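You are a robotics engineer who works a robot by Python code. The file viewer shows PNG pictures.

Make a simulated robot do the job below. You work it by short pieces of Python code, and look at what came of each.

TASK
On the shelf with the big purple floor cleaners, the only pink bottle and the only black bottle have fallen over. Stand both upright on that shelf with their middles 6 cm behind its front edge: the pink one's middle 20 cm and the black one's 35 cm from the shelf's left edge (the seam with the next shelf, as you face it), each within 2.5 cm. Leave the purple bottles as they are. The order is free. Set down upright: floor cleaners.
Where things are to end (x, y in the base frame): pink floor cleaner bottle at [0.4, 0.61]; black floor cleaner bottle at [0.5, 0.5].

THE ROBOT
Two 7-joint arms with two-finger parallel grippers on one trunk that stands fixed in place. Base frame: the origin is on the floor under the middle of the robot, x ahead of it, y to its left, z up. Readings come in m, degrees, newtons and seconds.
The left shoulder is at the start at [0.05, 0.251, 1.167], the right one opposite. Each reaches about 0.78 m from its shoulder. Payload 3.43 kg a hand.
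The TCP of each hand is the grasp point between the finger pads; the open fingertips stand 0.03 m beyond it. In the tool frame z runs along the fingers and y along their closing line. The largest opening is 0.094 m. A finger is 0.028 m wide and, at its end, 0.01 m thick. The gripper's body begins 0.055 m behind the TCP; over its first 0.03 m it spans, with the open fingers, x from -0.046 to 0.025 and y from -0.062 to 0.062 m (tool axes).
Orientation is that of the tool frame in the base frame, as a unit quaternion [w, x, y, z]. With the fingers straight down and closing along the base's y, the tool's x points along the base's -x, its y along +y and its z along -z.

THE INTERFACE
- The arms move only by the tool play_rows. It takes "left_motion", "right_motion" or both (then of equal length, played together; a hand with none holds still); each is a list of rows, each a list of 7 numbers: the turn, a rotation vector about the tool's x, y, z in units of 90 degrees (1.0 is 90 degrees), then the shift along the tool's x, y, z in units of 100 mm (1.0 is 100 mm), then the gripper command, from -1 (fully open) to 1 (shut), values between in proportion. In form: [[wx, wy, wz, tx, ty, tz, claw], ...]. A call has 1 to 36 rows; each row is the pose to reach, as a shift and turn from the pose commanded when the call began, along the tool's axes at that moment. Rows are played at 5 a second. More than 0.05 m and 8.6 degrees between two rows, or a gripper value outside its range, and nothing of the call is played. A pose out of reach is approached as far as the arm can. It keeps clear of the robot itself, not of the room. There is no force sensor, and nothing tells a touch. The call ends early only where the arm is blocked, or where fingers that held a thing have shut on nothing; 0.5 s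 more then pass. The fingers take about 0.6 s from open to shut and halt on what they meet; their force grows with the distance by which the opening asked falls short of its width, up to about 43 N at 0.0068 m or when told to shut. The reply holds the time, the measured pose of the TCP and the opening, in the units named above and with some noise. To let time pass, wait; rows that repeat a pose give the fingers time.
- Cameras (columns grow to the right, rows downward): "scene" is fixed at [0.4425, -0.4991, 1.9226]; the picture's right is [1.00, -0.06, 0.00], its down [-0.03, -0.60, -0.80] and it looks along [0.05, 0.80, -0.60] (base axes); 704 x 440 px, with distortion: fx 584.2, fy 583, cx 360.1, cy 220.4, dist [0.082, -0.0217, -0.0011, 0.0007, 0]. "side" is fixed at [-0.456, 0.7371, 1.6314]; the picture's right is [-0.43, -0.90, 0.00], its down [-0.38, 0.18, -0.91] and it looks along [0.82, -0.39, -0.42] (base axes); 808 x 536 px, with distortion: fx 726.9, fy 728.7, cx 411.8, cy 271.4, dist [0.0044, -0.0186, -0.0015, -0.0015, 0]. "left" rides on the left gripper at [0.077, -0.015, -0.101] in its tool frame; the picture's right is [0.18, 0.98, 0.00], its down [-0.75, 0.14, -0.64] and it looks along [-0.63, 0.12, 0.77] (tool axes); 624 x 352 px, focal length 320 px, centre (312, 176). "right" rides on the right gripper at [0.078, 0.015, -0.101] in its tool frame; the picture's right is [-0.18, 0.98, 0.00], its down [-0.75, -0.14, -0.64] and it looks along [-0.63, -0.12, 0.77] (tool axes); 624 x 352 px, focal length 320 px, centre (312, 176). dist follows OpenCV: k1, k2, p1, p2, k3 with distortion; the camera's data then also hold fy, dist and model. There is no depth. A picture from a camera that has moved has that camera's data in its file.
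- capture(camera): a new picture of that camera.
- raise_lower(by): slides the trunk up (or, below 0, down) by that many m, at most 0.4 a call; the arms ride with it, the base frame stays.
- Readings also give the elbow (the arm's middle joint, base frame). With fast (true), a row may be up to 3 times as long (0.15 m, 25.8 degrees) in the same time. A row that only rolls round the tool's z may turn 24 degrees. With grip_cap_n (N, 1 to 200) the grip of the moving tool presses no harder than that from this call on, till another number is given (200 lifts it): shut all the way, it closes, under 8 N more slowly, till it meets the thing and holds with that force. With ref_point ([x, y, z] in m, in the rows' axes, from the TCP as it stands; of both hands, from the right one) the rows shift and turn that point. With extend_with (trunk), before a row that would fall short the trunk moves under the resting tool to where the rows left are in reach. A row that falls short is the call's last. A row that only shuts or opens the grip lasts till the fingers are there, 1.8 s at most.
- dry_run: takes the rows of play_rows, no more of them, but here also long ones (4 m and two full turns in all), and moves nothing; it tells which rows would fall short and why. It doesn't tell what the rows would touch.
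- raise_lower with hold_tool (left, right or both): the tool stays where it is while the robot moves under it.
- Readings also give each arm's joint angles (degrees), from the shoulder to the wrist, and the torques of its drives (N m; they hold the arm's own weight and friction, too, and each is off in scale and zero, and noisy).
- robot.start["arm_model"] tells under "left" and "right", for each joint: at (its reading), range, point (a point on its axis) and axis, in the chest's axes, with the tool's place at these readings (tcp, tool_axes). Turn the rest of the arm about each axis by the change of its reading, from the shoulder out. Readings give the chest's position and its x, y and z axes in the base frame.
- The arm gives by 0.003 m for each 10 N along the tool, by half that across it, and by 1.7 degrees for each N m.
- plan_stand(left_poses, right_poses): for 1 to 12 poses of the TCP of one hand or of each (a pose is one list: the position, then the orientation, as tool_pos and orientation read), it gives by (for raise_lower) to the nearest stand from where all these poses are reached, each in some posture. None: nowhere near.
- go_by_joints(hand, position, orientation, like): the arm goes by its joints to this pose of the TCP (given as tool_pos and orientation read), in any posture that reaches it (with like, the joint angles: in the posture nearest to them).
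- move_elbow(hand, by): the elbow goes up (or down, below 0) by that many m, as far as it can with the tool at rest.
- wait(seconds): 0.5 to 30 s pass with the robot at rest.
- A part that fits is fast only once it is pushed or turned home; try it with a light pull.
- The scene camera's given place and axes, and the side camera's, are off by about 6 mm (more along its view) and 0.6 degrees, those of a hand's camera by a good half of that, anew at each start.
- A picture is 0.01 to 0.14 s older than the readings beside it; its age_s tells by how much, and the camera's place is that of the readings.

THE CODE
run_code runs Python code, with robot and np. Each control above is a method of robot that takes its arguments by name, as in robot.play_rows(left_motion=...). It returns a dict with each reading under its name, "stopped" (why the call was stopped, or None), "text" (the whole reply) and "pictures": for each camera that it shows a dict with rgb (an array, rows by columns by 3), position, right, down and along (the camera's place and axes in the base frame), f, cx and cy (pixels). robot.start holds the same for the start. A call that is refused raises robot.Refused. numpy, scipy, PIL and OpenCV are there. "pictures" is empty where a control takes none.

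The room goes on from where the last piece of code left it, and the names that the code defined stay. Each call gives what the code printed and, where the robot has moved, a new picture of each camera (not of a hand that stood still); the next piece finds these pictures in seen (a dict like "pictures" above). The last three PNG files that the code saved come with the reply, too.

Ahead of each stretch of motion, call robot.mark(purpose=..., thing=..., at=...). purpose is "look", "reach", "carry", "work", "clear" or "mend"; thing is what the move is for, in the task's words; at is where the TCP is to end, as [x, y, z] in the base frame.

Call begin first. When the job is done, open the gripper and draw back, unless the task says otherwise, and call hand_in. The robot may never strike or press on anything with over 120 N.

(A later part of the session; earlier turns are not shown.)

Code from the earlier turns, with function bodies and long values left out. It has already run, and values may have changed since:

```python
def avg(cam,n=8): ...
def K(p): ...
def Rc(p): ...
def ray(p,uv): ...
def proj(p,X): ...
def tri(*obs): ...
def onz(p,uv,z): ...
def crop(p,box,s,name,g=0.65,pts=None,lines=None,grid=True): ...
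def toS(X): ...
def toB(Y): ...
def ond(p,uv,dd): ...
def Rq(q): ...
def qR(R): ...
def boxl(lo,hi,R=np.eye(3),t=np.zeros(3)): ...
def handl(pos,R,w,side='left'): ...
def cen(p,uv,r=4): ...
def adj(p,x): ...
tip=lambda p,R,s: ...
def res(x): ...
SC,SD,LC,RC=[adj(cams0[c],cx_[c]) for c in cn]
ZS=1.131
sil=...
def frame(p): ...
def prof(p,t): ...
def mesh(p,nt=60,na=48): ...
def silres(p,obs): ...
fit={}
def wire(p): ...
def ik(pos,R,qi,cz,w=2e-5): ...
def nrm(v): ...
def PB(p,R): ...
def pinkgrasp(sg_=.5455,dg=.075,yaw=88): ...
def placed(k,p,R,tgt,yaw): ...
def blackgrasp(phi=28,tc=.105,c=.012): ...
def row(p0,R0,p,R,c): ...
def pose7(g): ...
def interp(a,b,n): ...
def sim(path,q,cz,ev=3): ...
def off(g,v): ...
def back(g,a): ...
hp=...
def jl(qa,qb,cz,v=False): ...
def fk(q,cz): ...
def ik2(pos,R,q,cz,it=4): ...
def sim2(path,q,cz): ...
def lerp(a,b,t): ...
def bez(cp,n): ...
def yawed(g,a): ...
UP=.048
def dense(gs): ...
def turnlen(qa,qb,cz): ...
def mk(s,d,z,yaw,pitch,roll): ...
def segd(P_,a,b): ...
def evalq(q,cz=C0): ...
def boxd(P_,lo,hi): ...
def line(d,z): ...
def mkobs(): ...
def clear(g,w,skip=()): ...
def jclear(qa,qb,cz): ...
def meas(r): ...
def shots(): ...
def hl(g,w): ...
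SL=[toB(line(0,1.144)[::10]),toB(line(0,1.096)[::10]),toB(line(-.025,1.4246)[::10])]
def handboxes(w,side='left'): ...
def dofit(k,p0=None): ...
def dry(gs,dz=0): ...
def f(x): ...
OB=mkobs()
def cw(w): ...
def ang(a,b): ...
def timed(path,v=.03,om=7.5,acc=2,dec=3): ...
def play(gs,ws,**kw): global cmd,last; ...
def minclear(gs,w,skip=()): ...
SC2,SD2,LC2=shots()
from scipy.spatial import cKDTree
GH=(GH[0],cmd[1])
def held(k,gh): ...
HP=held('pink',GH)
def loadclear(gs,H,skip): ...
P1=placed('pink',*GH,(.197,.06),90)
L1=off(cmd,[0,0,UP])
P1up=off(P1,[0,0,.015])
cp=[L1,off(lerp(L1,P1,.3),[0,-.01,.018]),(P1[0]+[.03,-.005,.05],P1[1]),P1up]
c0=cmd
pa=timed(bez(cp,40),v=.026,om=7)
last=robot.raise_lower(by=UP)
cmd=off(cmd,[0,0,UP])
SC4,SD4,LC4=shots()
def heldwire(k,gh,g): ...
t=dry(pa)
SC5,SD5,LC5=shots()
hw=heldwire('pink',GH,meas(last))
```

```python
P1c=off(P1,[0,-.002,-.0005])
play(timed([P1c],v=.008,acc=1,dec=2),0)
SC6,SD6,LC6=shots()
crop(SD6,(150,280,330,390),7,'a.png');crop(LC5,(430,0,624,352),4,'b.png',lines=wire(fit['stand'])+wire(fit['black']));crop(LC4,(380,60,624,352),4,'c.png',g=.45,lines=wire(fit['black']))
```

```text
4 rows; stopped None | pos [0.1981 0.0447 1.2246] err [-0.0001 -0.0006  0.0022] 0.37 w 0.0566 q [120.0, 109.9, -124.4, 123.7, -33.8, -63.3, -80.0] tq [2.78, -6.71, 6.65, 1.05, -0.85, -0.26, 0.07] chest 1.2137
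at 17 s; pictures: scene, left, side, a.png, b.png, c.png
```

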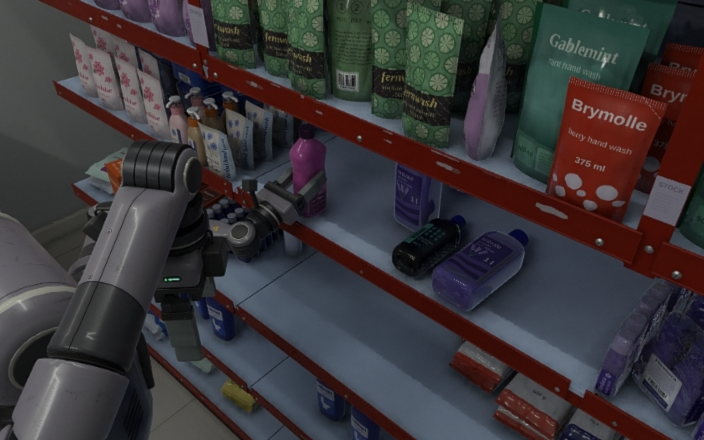

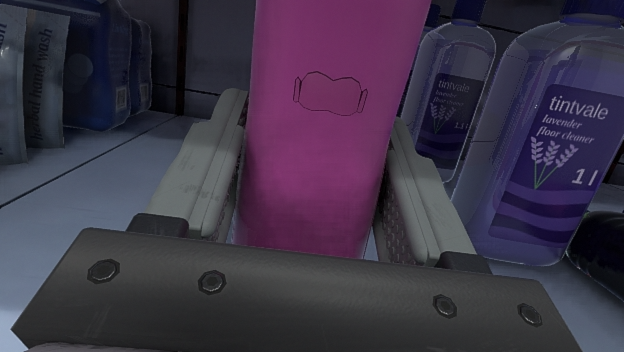

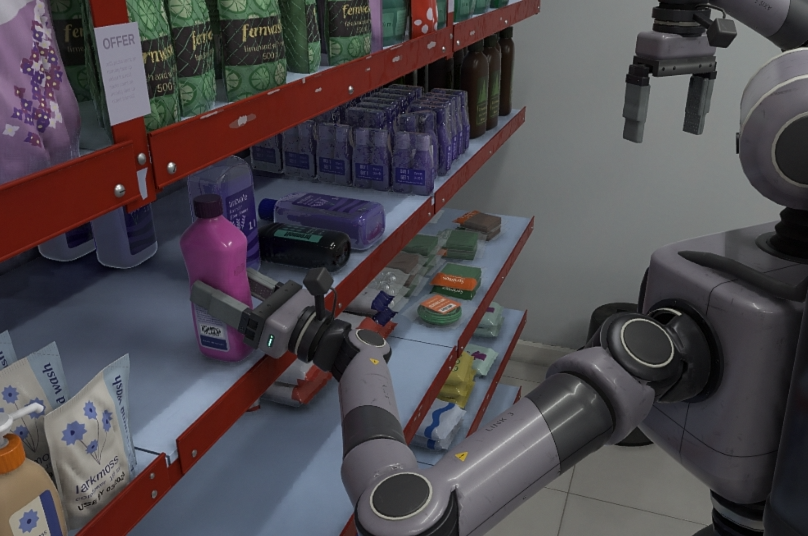

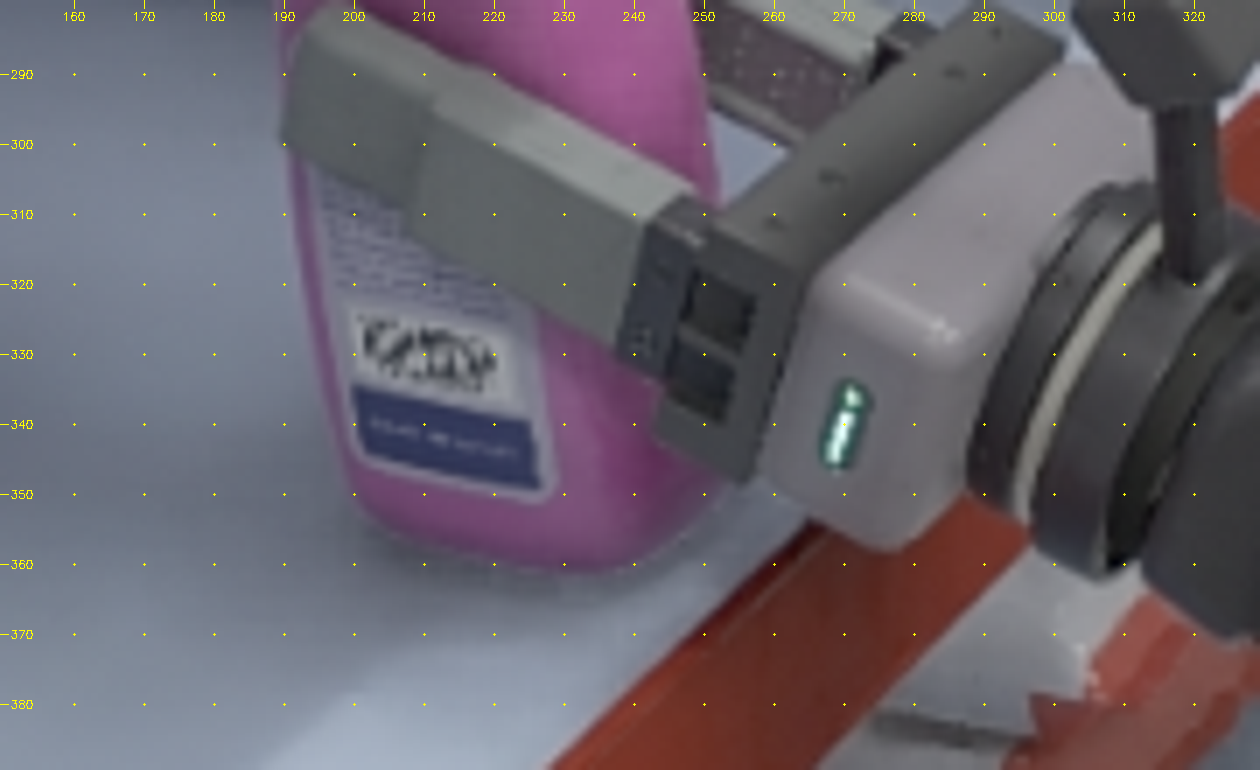

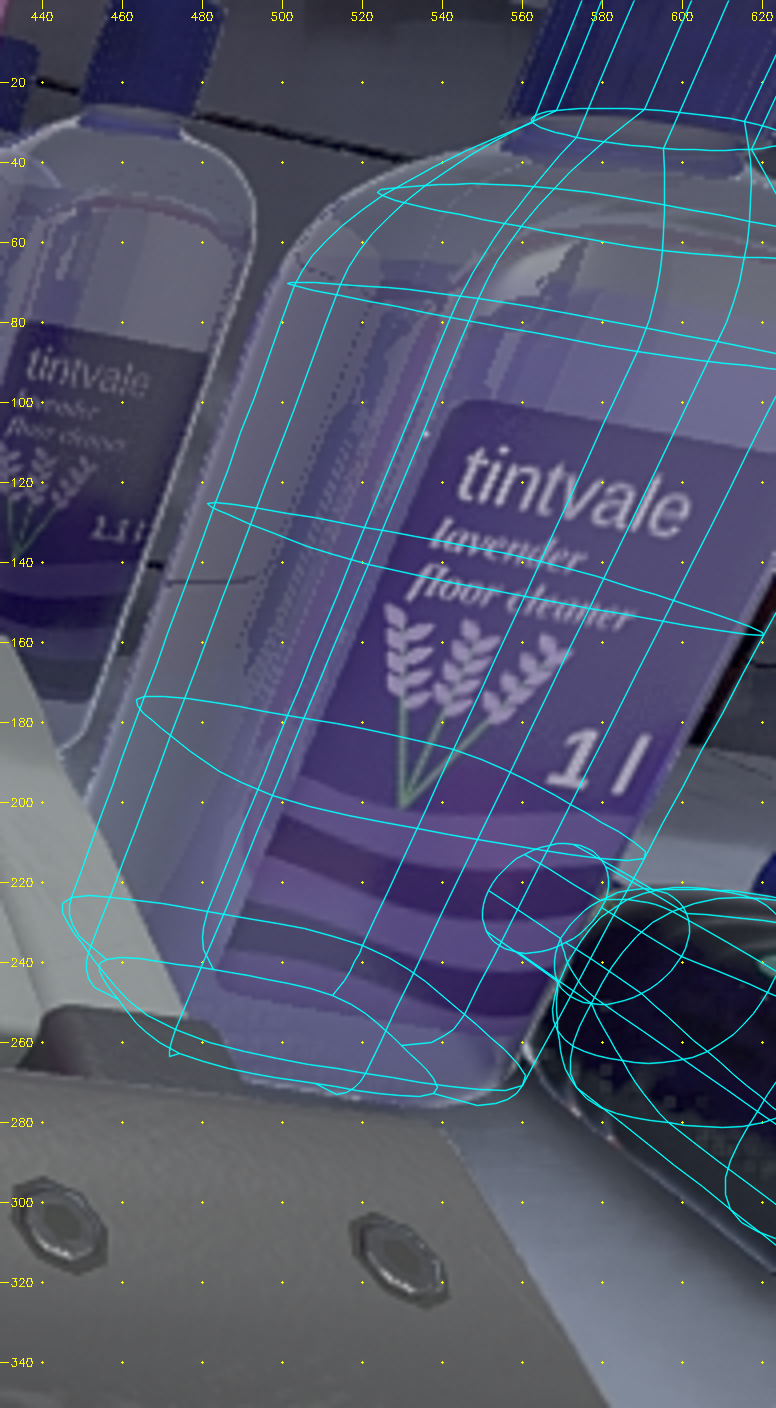

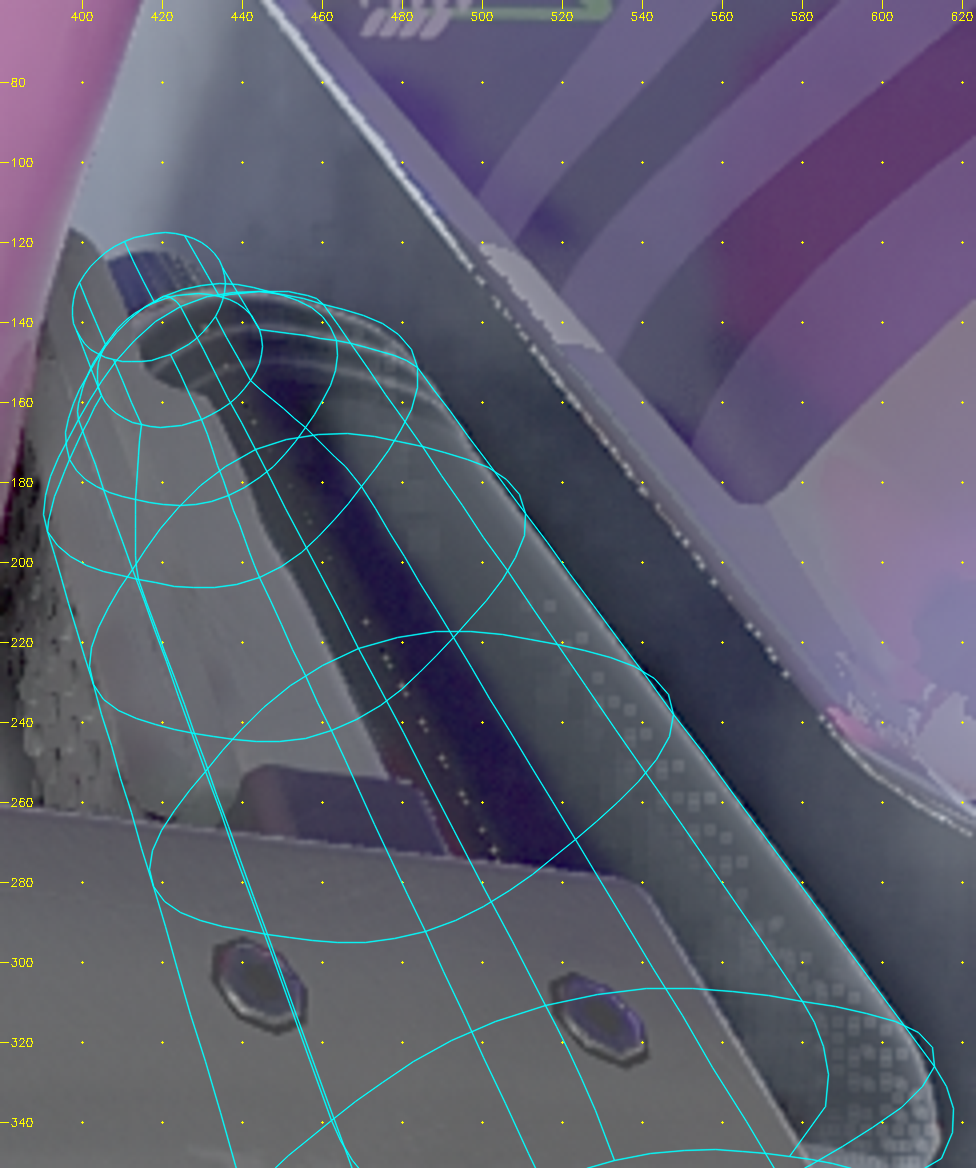

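```python
sil['black']+= [(SC,[(397,245.5),(405,240),(415,233.3),(425,226),(432,219.8),(437,217.7),(443,218.3),(459.5,233),(458.5,241),(455,247.5),(446,255.5),(465.7,224),(463,229)]),
(LC2,[(336.5,213),(342,225),(352,233),(368,239),(388,241.5),(422,128),(435,155),(408,98),(365,68.5),(380,70)]),
(LC4,[(410,122.5),(422,122.5),(432,127),(445,133.5),(460,135.5),(475,142),(484,153),(500,176),(520,203),(550,241),(580,280),(605,314),(612,328),(614,343)]),
(LC5,[(561,264),(568,275),(585,290),(605,305),(622,318),(590,224),(605,222.5),(620,223.5)])]
sil['stand']+=[(SC,[(394,219),(402,225),(411,230.5)]),(LC5,[(452,196),(470,143),(486,98),(499,67),(510,52),(530,40.5),(622,146),(605,180),(585,217),(561,260),(552,272),(540,276),(515,274.5),(495,271)]),(LC2,[(235,99.5),(260,105),(222,192),(250,196)])]
dofit('black',fit['black']);dofit('stand',fit['stand'])
fit0=dict(fit)
o,Rb=frame(fit['pink']);Rn=cmd[1]@GH[1].T@Rb;print(Rn)
pk=fit['pink'].copy();pk[:6]=[.197,.061,ZS,0,np.pi/2,0];print(frame(pk)[1]);fit['pink']=pk
OB=mkobs();W=sum([wire(fit[k]) for k in fit],[])
qn=np.array(last['left_joint angles']);CZ=1.214
for phi,tc,c in[(28,.105,.01),(25,.10,.01),(24,.098,.008),(22,.095,.008),(20,.095,.008),(20,.092,.006),(18,.09,.006),(15,.085,.006),(25,.102,.008)]:
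    G2=blackgrasp(phi,tc,c);P2=placed('black',*G2,(.347,.055),90)
    q,e=ik2(*PB(*G2),np.array([101,29,-82,32,64,-85,-135.]),CZ,20)
    print(phi,tc,c,q.round(0),round(e,4),'tip z',round((hp[:8]@G2[1].T+G2[0])[:,2].min()-ZS,4),clear(G2,.084,('pink','lip')),clear(P2,.084,('black','lying','stand','rail')))
```

```text
black 55.0 [ 0.4928  0.03    1.16    1.5573 -0.0078 -0.0005  0.0355  0.0306  2.6195  0.1379  0.0279  0.0276  0.0158 -0.002   0.1012  0.0109  1.3383] len 0.193353012000221
stand 18.6 [ 0.4028  0.1878  1.1312  1.5427  1.5728 -0.      0.0474  0.0355  4.0893  0.1652  0.039   0.028   0.0196 -0.0003  0.1     0.0111  1.9149] len 0.23210101801785335
[[ 0. -0. -1.]
 [ 0.  1. -0.]
 [ 1. -0.  0.]]
[[ 0. -0. -1.]
 [ 0.  1. -0.]
 [ 1.  0.  0.]]
28 0.105 0.01 [ 100.   29.  -82.   32.   64.  -85. -135.] 0.0 tip z 0.0039 {'black': (0.0064, 2), 'lying': (0.0148, 1), 'stand': (0.0006, 2), 'rail': (0.0391, 8)} {'pink': (0.0666, 3), 'lip': (0.0089, 5)}
25 0.1 0.01 [ 101.   27.  -82.   27.   65.  -87. -138.] 0.0 tip z 0.0042 {'black': (0.0064, 2), 'lying': (0.0146, 1), 'stand': (0.0049, 2), 'rail': (0.0346, 8)} {'pink': (0.0664, 3), 'lip': (0.0091, 5)}
24 0.098 0.008 [ 101.   26.  -81.   25.   66.  -87. -139.] 0.0 tip z 0.0024 {'black': (0.0064, 2), 'lying': (0.0145, 1), 'stand': (0.0057, 2), 'rail': (0.0351, 8)} {'pink': (0.0664, 3), 'lip': (0.0087, 5)}
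22 0.095 0.008 [ 102.   24.  -81.   20.   67.  -88. -141.] 0.0 tip z 0.0026 {'black': (0.0064, 2), 'lying': (0.0143, 1), 'stand': (0.0088, 2), 'rail': (0.0326, 8)} {'pink': (0.0663, 3), 'lip': (0.0089, 5)}
20 0.095 0.008 [ 103.   15.  -80.    2.   67.  -86. -151.] 0.0036 tip z 0.0028 {'black': (0.0064, 2), 'lying': (0.0144, 1), 'stand': (0.0093, 2), 'rail': (0.0297, 8)} {'pink': (0.0663, 3), 'lip': (0.0117, 5)}
20 0.092 0.006 [ 102.   18.  -81.    8.   68.  -87. -147.] 0.0001 tip z 0.0009 {'black': (0.0064, 0), 'lying': (0.0142, 1), 'stand': (0.0115, 2), 'rail': (0.0316, 8)} {'pink': (0.0662, 3), 'lip': (0.0089, 5)}
18 0.09 0.006 [ 102.   23.  -80.   17.   68.  -90. -143.] 0.0066 tip z 0.0011 {'black': (0.0064, 0), 'lying': (0.0141, 1), 'stand': (0.0127, 7), 'rail': (0.0293, 8)} {'pink': (0.0662, 3), 'lip': (0.0097, 5)}
15 0.085 0.006 [ 103.   16.  -80.    2.   69.  -90. -151.] 0.0101 tip z 0.0015 {'black': (0.0064, 0), 'lying': (0.0139, 1), 'stand': (0.0127, 7), 'rail': (0.0265, 8)} {'pink': (0.0661, 3), 'lip': (0.009, 5)}
25 0.102 0.008 [ 101.   26.  -82.   25.   65.  -86. -139.] 0.0 tip z 0.0023 {'black': (0.0064, 2), 'lying': (0.0147, 1), 'stand': (0.0021, 2), 'rail': (0.0367, 8)} {'pink': (0.0665, 3), 'lip': (0.0109, 5)}
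at 17 s; pictures: none, as the robot has not moved
```

```python
fit['black'][4]=0.;fit['black'][2]=1.1605;OB=mkobs()
G2=blackgrasp(25,.100,.0105);P2=placed('black',*G2,(.347,.055),90);print(G2[0],P2[0])
def at(s,d,z,pitch,yaw=89.2): return (np.array([s,d,z]),mk(0,0,0,yaw,pitch,-90)[1])
print(ang(at(0,0,0,-65),G2))
pre2=at(.4925,.015,1.222,-48)
a1=at(.199,-.018,1.222,17,90)
raw=bez([cmd,a1],8)+bez([a1,at(.20,-.065,1.225,12,88),at(.36,-.07,1.235,-15,82),at(.492,-.06,1.23,-38),pre2],50)
pa2=timed(raw,v=.03,om=7.5);print(len(pa2),minclear(pa2,.085));print(dry(pa2))
c0=cmd;cmd=pre2;pa3=timed(bez([pre2,at(.4935,.085,1.195,-62),G2],30),v=.02,om=5);cmd=c0
print(len(pa3),minclear(pa3,.085));print(dry(pa2+pa3))
HB=held('black',G2);P2up=off(P2,[0,0,.014])
cp=[G2,at(.494,.10,1.215,-63),at(.49,.01,1.27,-35),at(.41,.0,1.29,15),(P2[0]+[0,0,.045],P2[1]),P2up]
cmd=G2;pa4=timed(bez(cp,60),v=.022,om=6.5);cmd=c0
print(len(pa4),minclear(pa4,.073,('black',)),loadclear(pa4,HB,('black',)));print(dry(pa2[1::2]+pa3[::2]+[G2]+pa4[::2]+[P2]))
Q,E=sim2(pa2+pa3+pa4,qn,CZ);print(Q[::2].round(0),E.max())
```

```text
[0.4941 0.1256 1.17  ] [0.347  0.0455 1.2266]
0.02395089697943613
16 {'pink': (0.0147, 2, 0), 'black': (0.0202, 0, 15), 'stand': (0.1067, 2, 15), 'lip': (0.0197, 5, 0), 'rail': (0.0351, 7, 13), 'lying': (0.0188, 0, 15)}
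left hand would fall short: row 4, 5, 6, 7, 8, 9, 10 (row 4: joint 4 at its end (1 is at the shoulder); short by 0.004 m and 1.0 degrees; another posture of the arm reaches the last pose; with extend_with the robot looks for a place from which the rows are in reach)
9 {'pink': (0.2115, 3, 2), 'black': (0.0069, 0, 4), 'lying': (0.0124, 1, 4), 'stand': (0.0045, 2, 8), 'lip': (0.0506, 0, 0), 'rail': (0.0139, 8, 3)}
left hand would fall short: row 4, 5, 6, 7, 8, 9, 10 (row 4: joint 4 at its end (1 is at the shoulder); short by 0.004 m and 1.0 degrees; another posture of the arm reaches the last pose; with extend_with the robot looks for a place from which the rows are in reach)
18 {'pink': (0.0722, 3, 17), 'lying': (0.02, 1, 0), 'stand': (0.0114, 2, 0), 'lip': (0.0223, 5, 17), 'rail': (0.0073, 8, 3)} {'pink': (0.0873, 17), 'lying': (0.0317, 0), 'stand': (0.011, 0), 'lip': (0.0135, 2), 'rail': (0.0587, 13), 'z': 0.0053}
left hand would fall short: row 2, 3, 4, 5 (row 2: joint 4 at its end (1 is at the shoulder); short by 0.004 m and 0.0 degrees; another posture of the arm reaches the last pose; with extend_with the robot looks for a place from which the rows are in reach)
[[ 119.  111. -124.  127.  -33.  -64.  -82.]
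 [ 117.  118. -122.  139.  -30.  -68.  -88.]
 [ 126.  109. -123.  144.  -10.  -79.  -99.]
 [ 141.   90. -132.  144.   11.  -96.  -95.]
 [ 141.   72. -129.  137.   34.  -99.  -84.]
 [ 137.   58. -124.  123.   52.  -95.  -81.]
 [ 132.   47. -119.  104.   66.  -89.  -87.]
 [ 127.   42. -117.   88.   74.  -86.  -96.]
 [ 126.   42. -117.   82.   76.  -85. -100.]
 [ 122.   40. -116.   71.   81.  -82. -108.]
 [ 117.   36. -114.   56.   86.  -81. -119.]
 [ 111.   31. -113.   39.   90.  -80. -130.]
 [ 108.   26. -111.   27.   92.  -80. -136.]
 [ 113.   32. -113.   42.   89.  -80. -128.]
 [ 123.   39. -118.   66.   79.  -79. -112.]
 [ 129.   44. -122.   84.   66.  -80.  -99.]
 [ 133.   48. -126.   97.   53.  -82.  -89.]
 [ 136.   51. -131.  107.   38.  -86.  -81.]
 [ 137.   55. -137.  114.   21.  -90.  -75.]
 [ 137.   60. -144.  118.    3.  -94.  -71.]
 [ 132.   67. -147.  116.  -17.  -95.  -68.]
 [ 128.   68. -147.  115.  -21.  -95.  -66.]] 0.015293288502783192
at 17 s; pictures: scene, side
```

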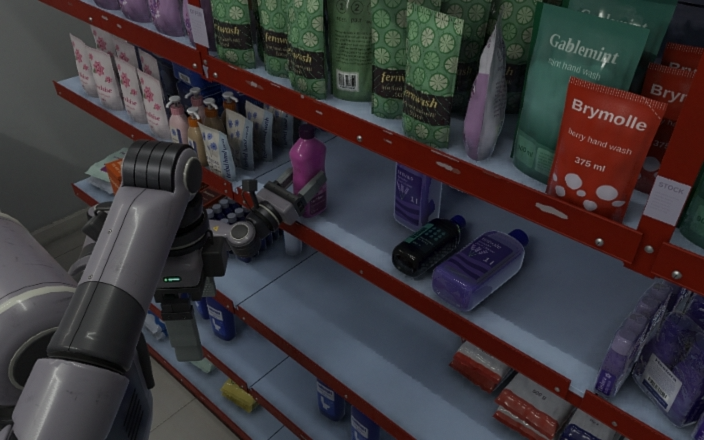

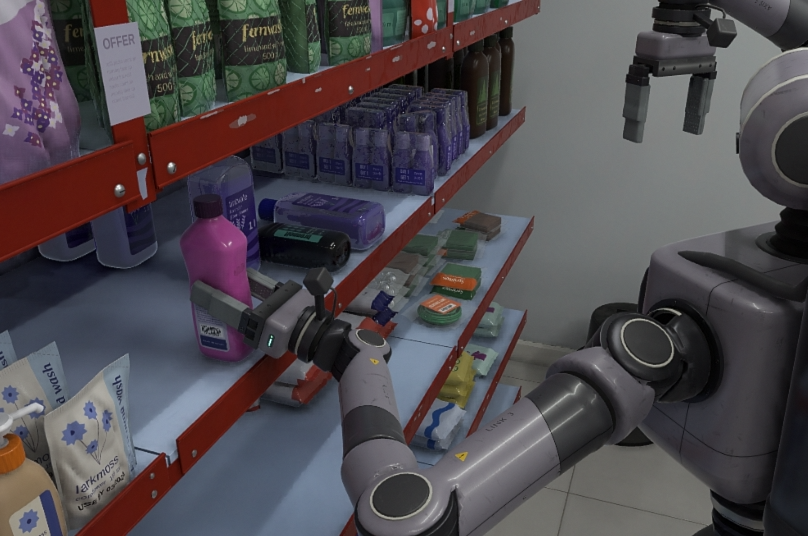

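```python
pre2=at(.4925,.015,1.208,-45)
a1=at(.199,-.008,1.222,20,91)
raw=bez([cmd,a1],8)+bez([a1,at(.20,-.045,1.222,21,95),at(.36,-.035,1.23,0,100),at(.492,-.055,1.22,-32,92),pre2],50)
pa2=timed(raw,v=.03,om=7.5);print(len(pa2),minclear(raw,.086));print(dry(pa2))
c0=cmd;cmd=pre2;pa3=timed(bez([pre2,at(.4933,.07,1.183,-56),G2],30),v=.02,om=5);cmd=c0
print(len(pa3),minclear(pa3,.086));print(dry(pa2+pa3))
def carry2(G2,P2,up=.014):
    o,Rb=frame(fit['black']);rel=G2[1].T@(o-G2[0]);b=lambda g:(g[0]+g[1]@rel,g[1]);B0=b(G2);B1=b(off(P2,[0,0,up]))
    cp=[B0,off(lerp(B0,B1,.03),[.004,-.010,.028]),(B0[0]+[0,-.01,.018],lerp(B0,B1,.45)[1]),(B1[0]+[.09,-.015,.03],lerp(B0,B1,.9)[1]),off(B1,[0,0,.025]),B1]
    return [(g[0]-g[1]@rel,g[1]) for g in bez(cp,70)]
cmd=G2;pa4=timed(carry2(G2,P2),v=.02,om=6.5);cmd=c0
print(len(pa4),minclear(pa4,.073,('black',)),loadclear(pa4,HB,('black',)));print(dry(pa2[1::2]+pa3[::2]+[G2]+pa4[::2]+[P2]))
print([round((HB@g[1].T+g[0])[:,2].min()-ZS,3) for g in pa4])
Q,E=sim2(pa2+pa3+pa4,qn,CZ);print(Q[::2].round(0),E.max())
```

```text
16 {'pink': (0.0152, 2, 0), 'black': (0.0134, 0, 57), 'stand': (0.1061, 2, 57), 'lip': (0.0154, 5, 0), 'rail': (0.0498, 7, 54), 'lying': (0.015, 0, 57)}
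every row is in reach
8 {'pink': (0.2109, 3, 2), 'black': (0.0074, 0, 2), 'lying': (0.01, 1, 2), 'stand': (0.0041, 2, 7), 'lip': (0.0406, 0, 0), 'rail': (0.0316, 8, 3)}
every row is in reach
18 {'pink': (0.0722, 3, 17), 'lying': (0.0203, 1, 0), 'stand': (0.009, 2, 0), 'lip': (0.0223, 5, 17), 'rail': (0.0186, 8, 2)} {'pink': (0.0873, 17), 'lying': (0.0318, 0), 'stand': (0.0027, 7), 'lip': (0.0226, 17), 'rail': (0.0638, 12), 'z': 0.0045}
every row is in reach
[np.float64(0.005), np.float64(0.012), np.float64(0.017), np.float64(0.02), np.float64(0.023), np.float64(0.025), np.float64(0.027), np.float64(0.029), np.float64(0.031), np.float64(0.032), np.float64(0.033), np.float64(0.034), np.float64(0.034), np.float64(0.033), np.float64(0.03), np.float64(0.025), np.float64(0.019), np.float64(0.014)]
[[ 120.  111. -125.  126.  -34.  -65.  -81.]
 [ 118.  115. -125.  137.  -35.  -73.  -86.]
 [ 123.   98. -129.  141.  -20.  -94.  -90.]
 [ 126.   79. -128.  138.    1. -107.  -84.]
 [ 125.   65. -121.  130.   22. -109.  -79.]
 [ 123.   55. -114.  119.   40. -105.  -79.]
 [ 120.   48. -108.  104.   54.  -97.  -85.]
 [ 118.   45. -106.   91.   62.  -91.  -94.]
 [ 117.   45. -105.   86.   65.  -89.  -99.]
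 [ 114.   43. -104.   74.   70.  -86. -107.]
 [ 110.   38. -103.   55.   77.  -83. -120.]
 [ 107.   30. -101.   34.   81.  -83. -133.]
 [ 107.   29. -101.   31.   81.  -83. -134.]
 [ 112.   36. -105.   52.   73.  -80. -121.]
 [ 116.   42. -109.   68.   62.  -78. -110.]
 [ 119.   47. -113.   81.   49.  -78.  -99.]
 [ 121.   51. -117.   92.   34.  -81.  -90.]
 [ 122.   55. -121.  102.   19.  -85.  -83.]
 [ 122.   61. -126.  109.    2.  -89.  -78.]
 [ 121.   67. -132.  114.  -15.  -92.  -74.]
 [ 120.   72. -135.  115.  -24.  -93.  -71.]] 8.234751198938936e-05
at 17 s; pictures: scene, side
```

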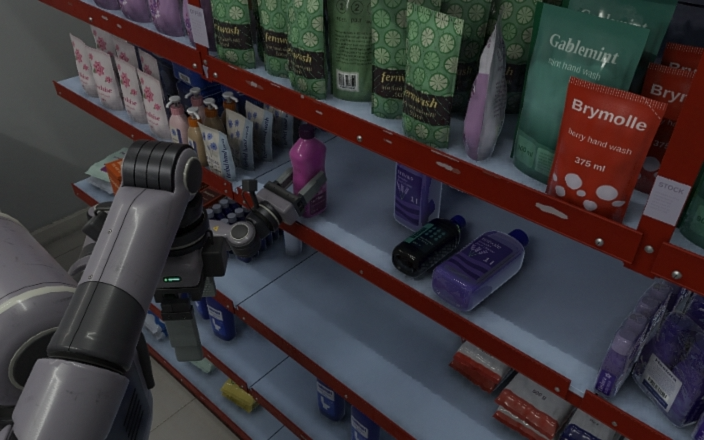

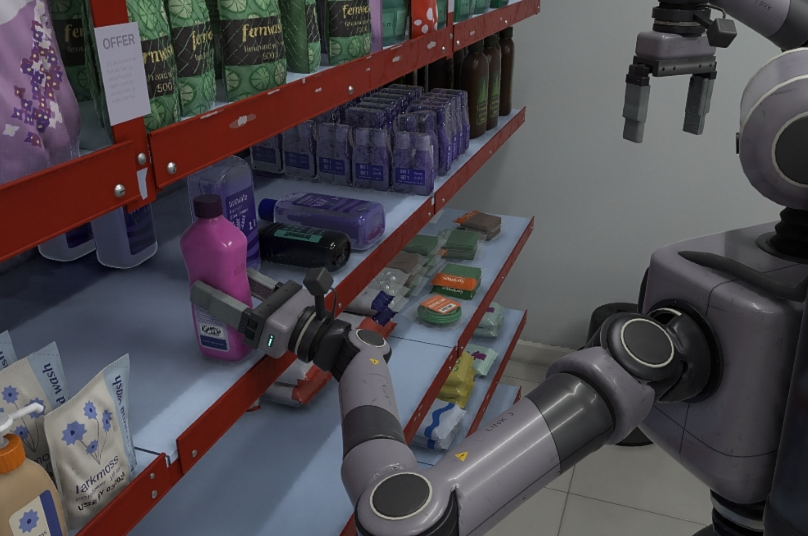

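```python
a1=at(.2005,-.022,1.2225,21,92)
robot.mark(purpose='clear',thing='pink floor cleaner bottle',at=[float(v) for v in toB(a1[0])])
pr1=timed(bez([cmd,at(.1985,.01,1.2235,20,90),a1],10),v=.025,acc=1,dec=1);print(minclear(pr1,.086));t=dry(pr1);print(t);assert t.startswith('every')
play([cmd]+pr1,.086)
SC7,SD7,LC7=shots()
crop(SC7,(240,100,380,260),6,'a.png',lines=wire(fit['pink']));crop(SD7,(130,160,350,400),4,'b.png',lines=wire(fit['pink'])+SL)
```

```text
{'pink': (0.0152, 2, 0), 'black': (0.2054, 1, 0), 'stand': (0.1448, 0, 0), 'lip': (0.0205, 5, 0), 'rail': (0.15, 7, 0)}
every row is in reach
5 rows; stopped None | pos [ 0.2008 -0.0215  1.2199] err [ 0.0003  0.0005 -0.0026] 0.26 w 0.0858 q [119.0, 116.3, -126.9, 137.8, -37.2, -72.4, -85.8] tq [1.83, -5.59, 5.63, 1.38, -0.97, -0.14, 0.04] chest 1.216
at 19 s; pictures: scene, left, side, a.png, b.png
```

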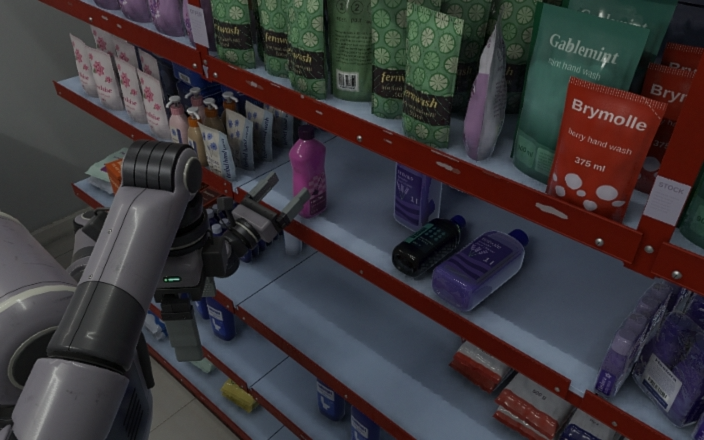

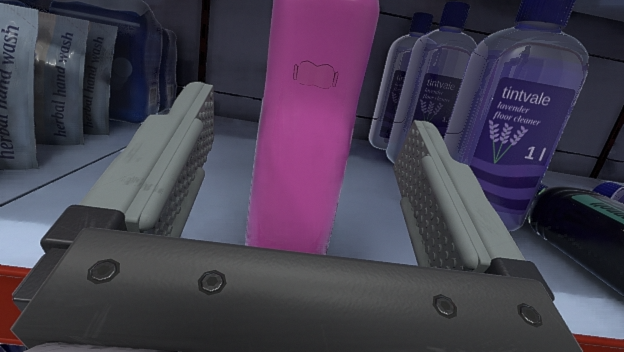

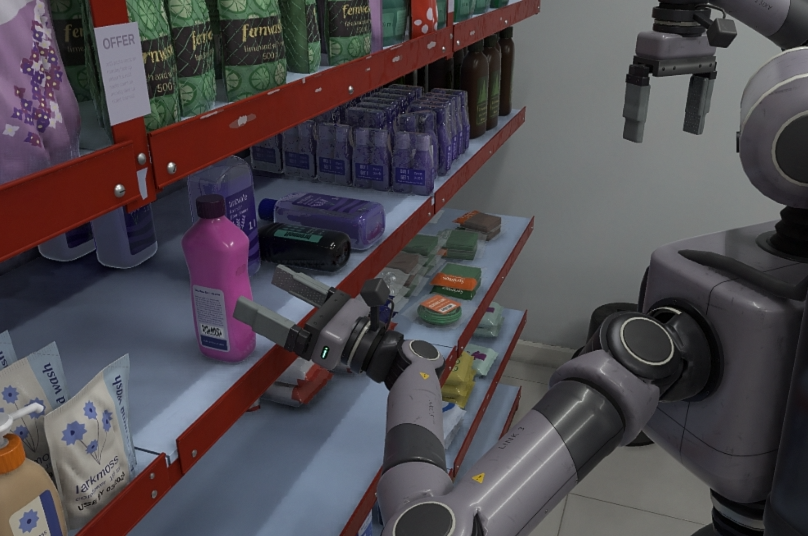

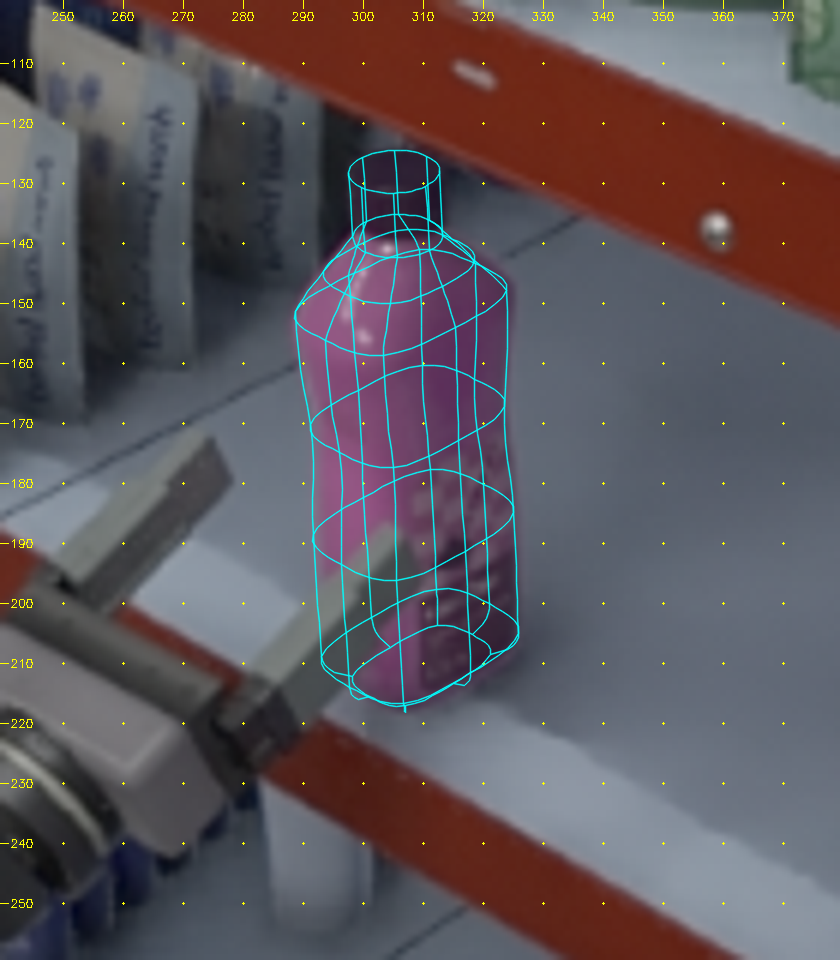

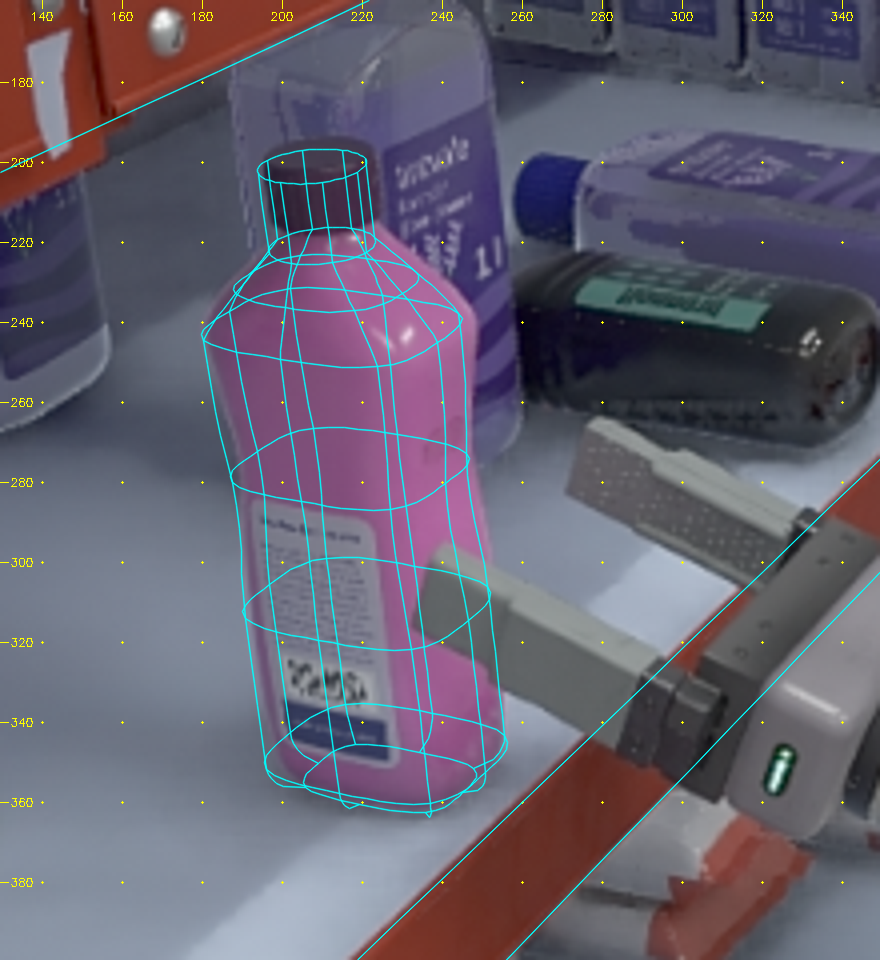

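```python
fit['pink'][:2]=[.198,.059];OB=mkobs()
robot.mark(purpose='reach',thing='black floor cleaner bottle',at=[float(v) for v in toB(G2[0])])
raw=bez([cmd,at(.22,-.04,1.224,21,95),at(.37,-.035,1.23,0,98),at(.492,-.055,1.222,-32,91),pre2],50)
pa2=timed(raw,v=.03,om=7.5);print(len(pa2),minclear(raw,.086));t=dry(pa2+pa3);print(t);assert t.startswith('every')
play(pa2,.086)
SC8,SD8,LC8=shots();W=sum([wire(fit[k]) for k in fit],[])
crop(LC8,(0,0,624,352),2,'a.png',lines=W);crop(LC8,(170,0,470,280),4,'b.png',g=.45);crop(SD8,(230,70,480,300),5,'c.png',lines=hl(meas(last),.086))
```

```text
14 {'pink': (0.0249, 2, 6), 'black': (0.0134, 0, 49), 'stand': (0.1061, 2, 49), 'lip': (0.0377, 0, 47), 'rail': (0.0494, 7, 46), 'lying': (0.015, 0, 49)}
every row is in reach
14 rows; stopped None | pos [0.4924 0.0146 1.2071] err [-0.0001 -0.0004 -0.0009] 0.32 w 0.0858 q [112.5, 46.0, -98.7, 88.4, 60.4, -93.1, -98.1] tq [12.72, -1.7, 6.06, -0.83, -0.85, 0.17, 0.04] chest 1.2145
at 22 s; pictures: scene, left, side, a.png, b.png, c.png
```

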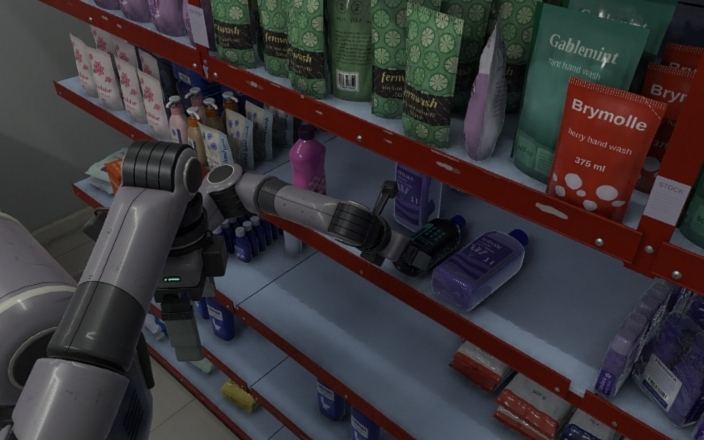

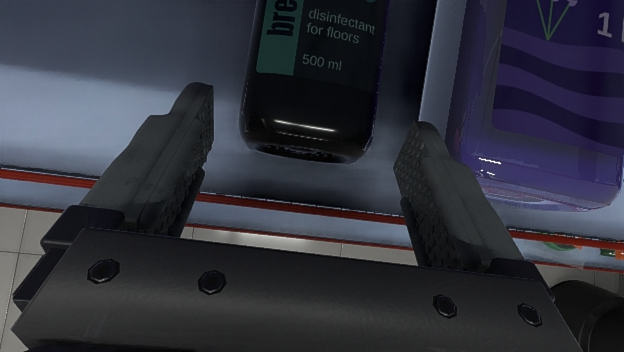

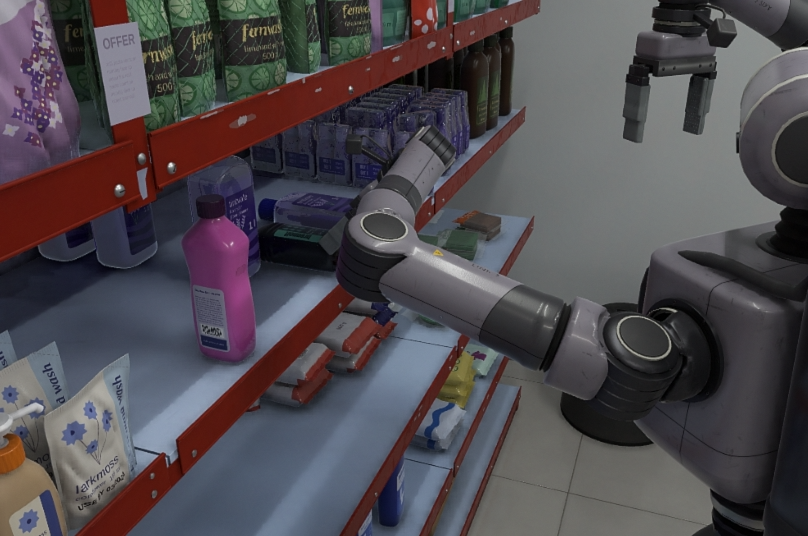

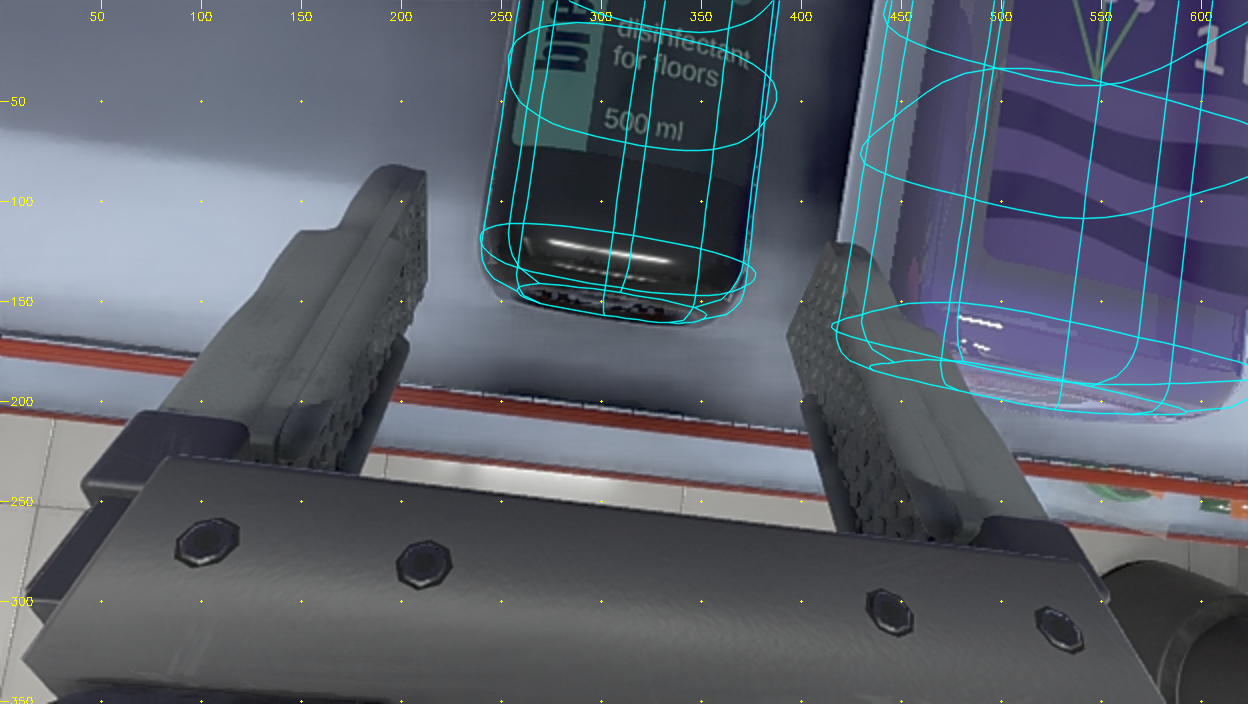

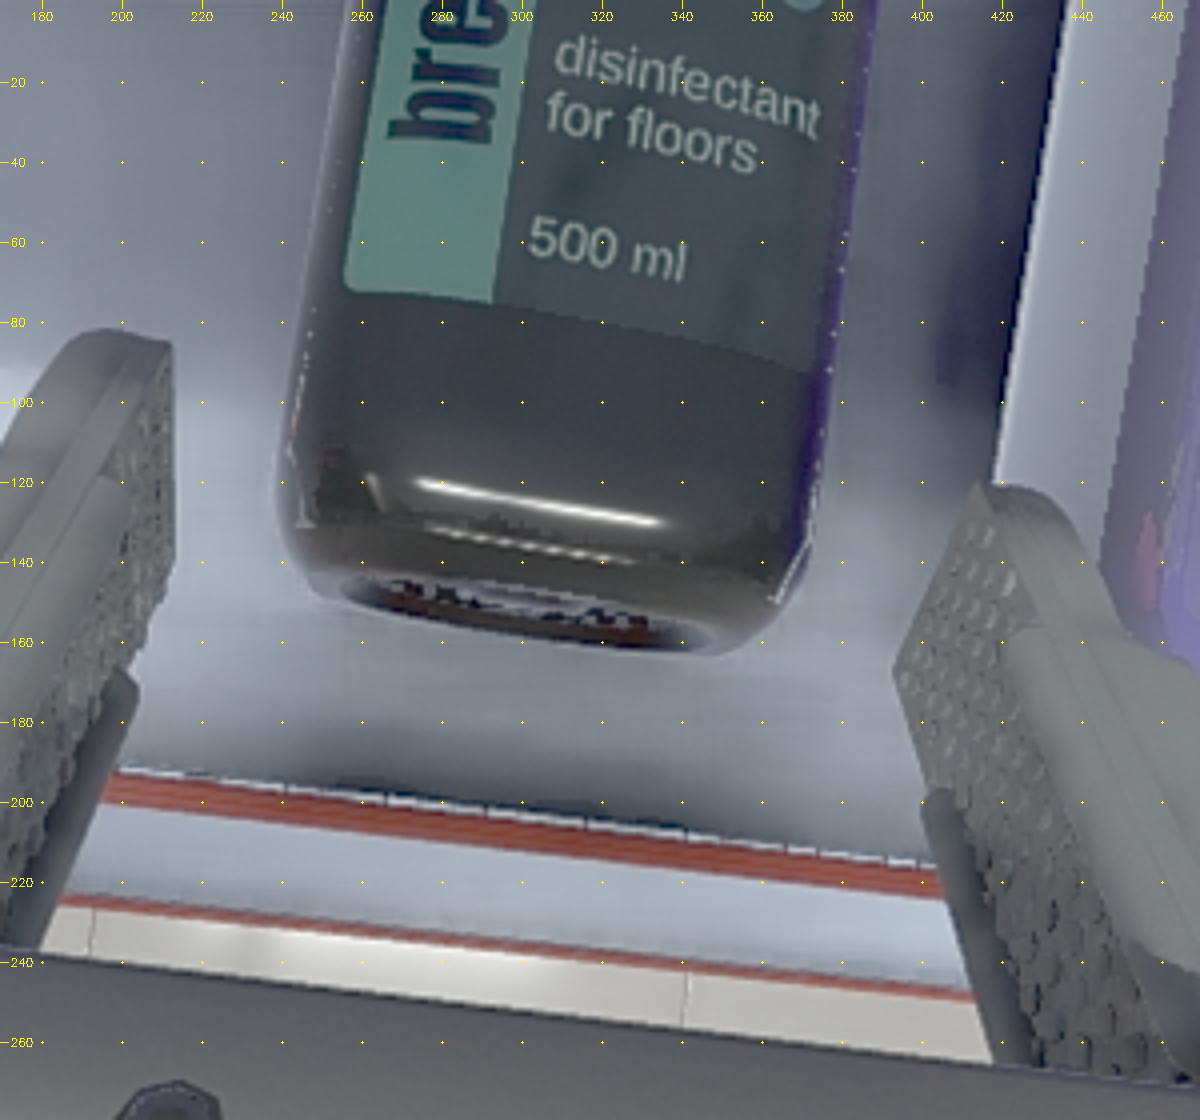

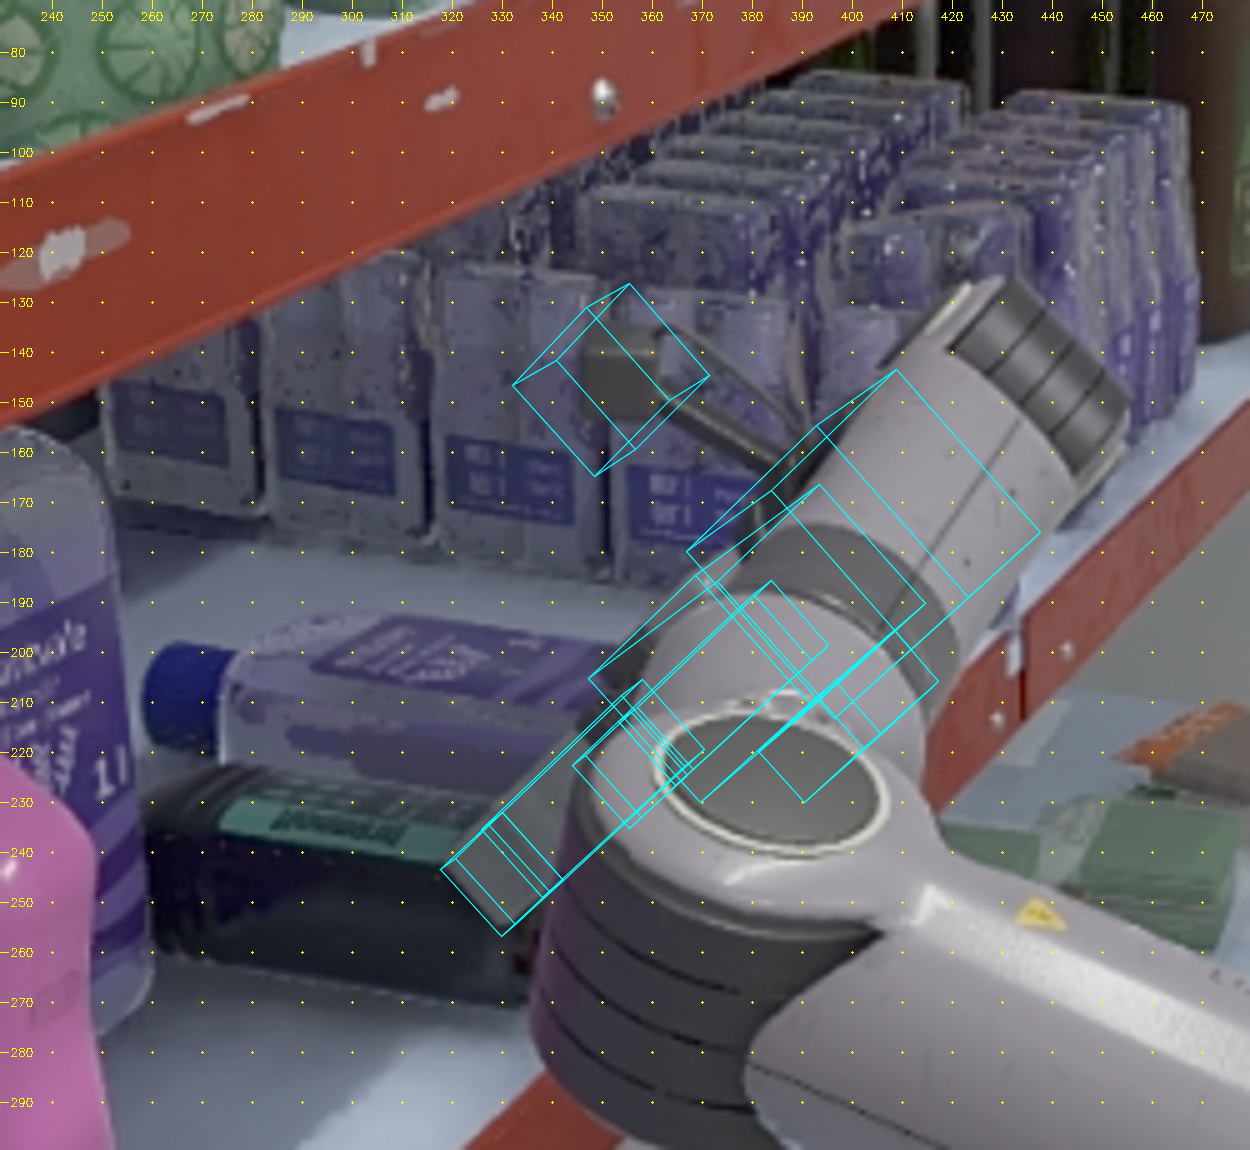

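```python
G2c=off(G2,[-.0005,0,.001])
pa3=timed(bez([cmd,at(.4928,.07,1.184,-56),G2c],30),v=.02,om=5);print(minclear(pa3,.086));t=dry(pa3);print(t);assert t.startswith('every')
play(pa3,.086)
SC9,SD9,LC9=shots()
crop(SC9,(340,130,540,320),6,'a.png');crop(SD9,(180,80,420,300),5,'b.png',lines=hl(meas(last),.086)[:24]);crop(LC9,(0,0,624,352),2,'c.png',lines=W)
```

```text
{'pink': (0.2096, 3, 2), 'black': (0.0069, 0, 4), 'lying': (0.0104, 1, 2), 'stand': (0.0041, 2, 7), 'lip': (0.0407, 0, 0), 'rail': (0.0308, 8, 3)}
every row is in reach
8 rows; stopped None | pos [0.4942 0.1242 1.1703] err [ 0.0006 -0.0014 -0.0007] 0.21 w 0.0858 q [104.5, 27.6, -95.0, 28.3, 77.1, -84.1, -136.3] tq [15.91, -1.22, 2.54, -0.02, -0.43, 0.41, 0.03] chest 1.2142
at 25 s; pictures: scene, left, side, a.png, b.png, c.png
```

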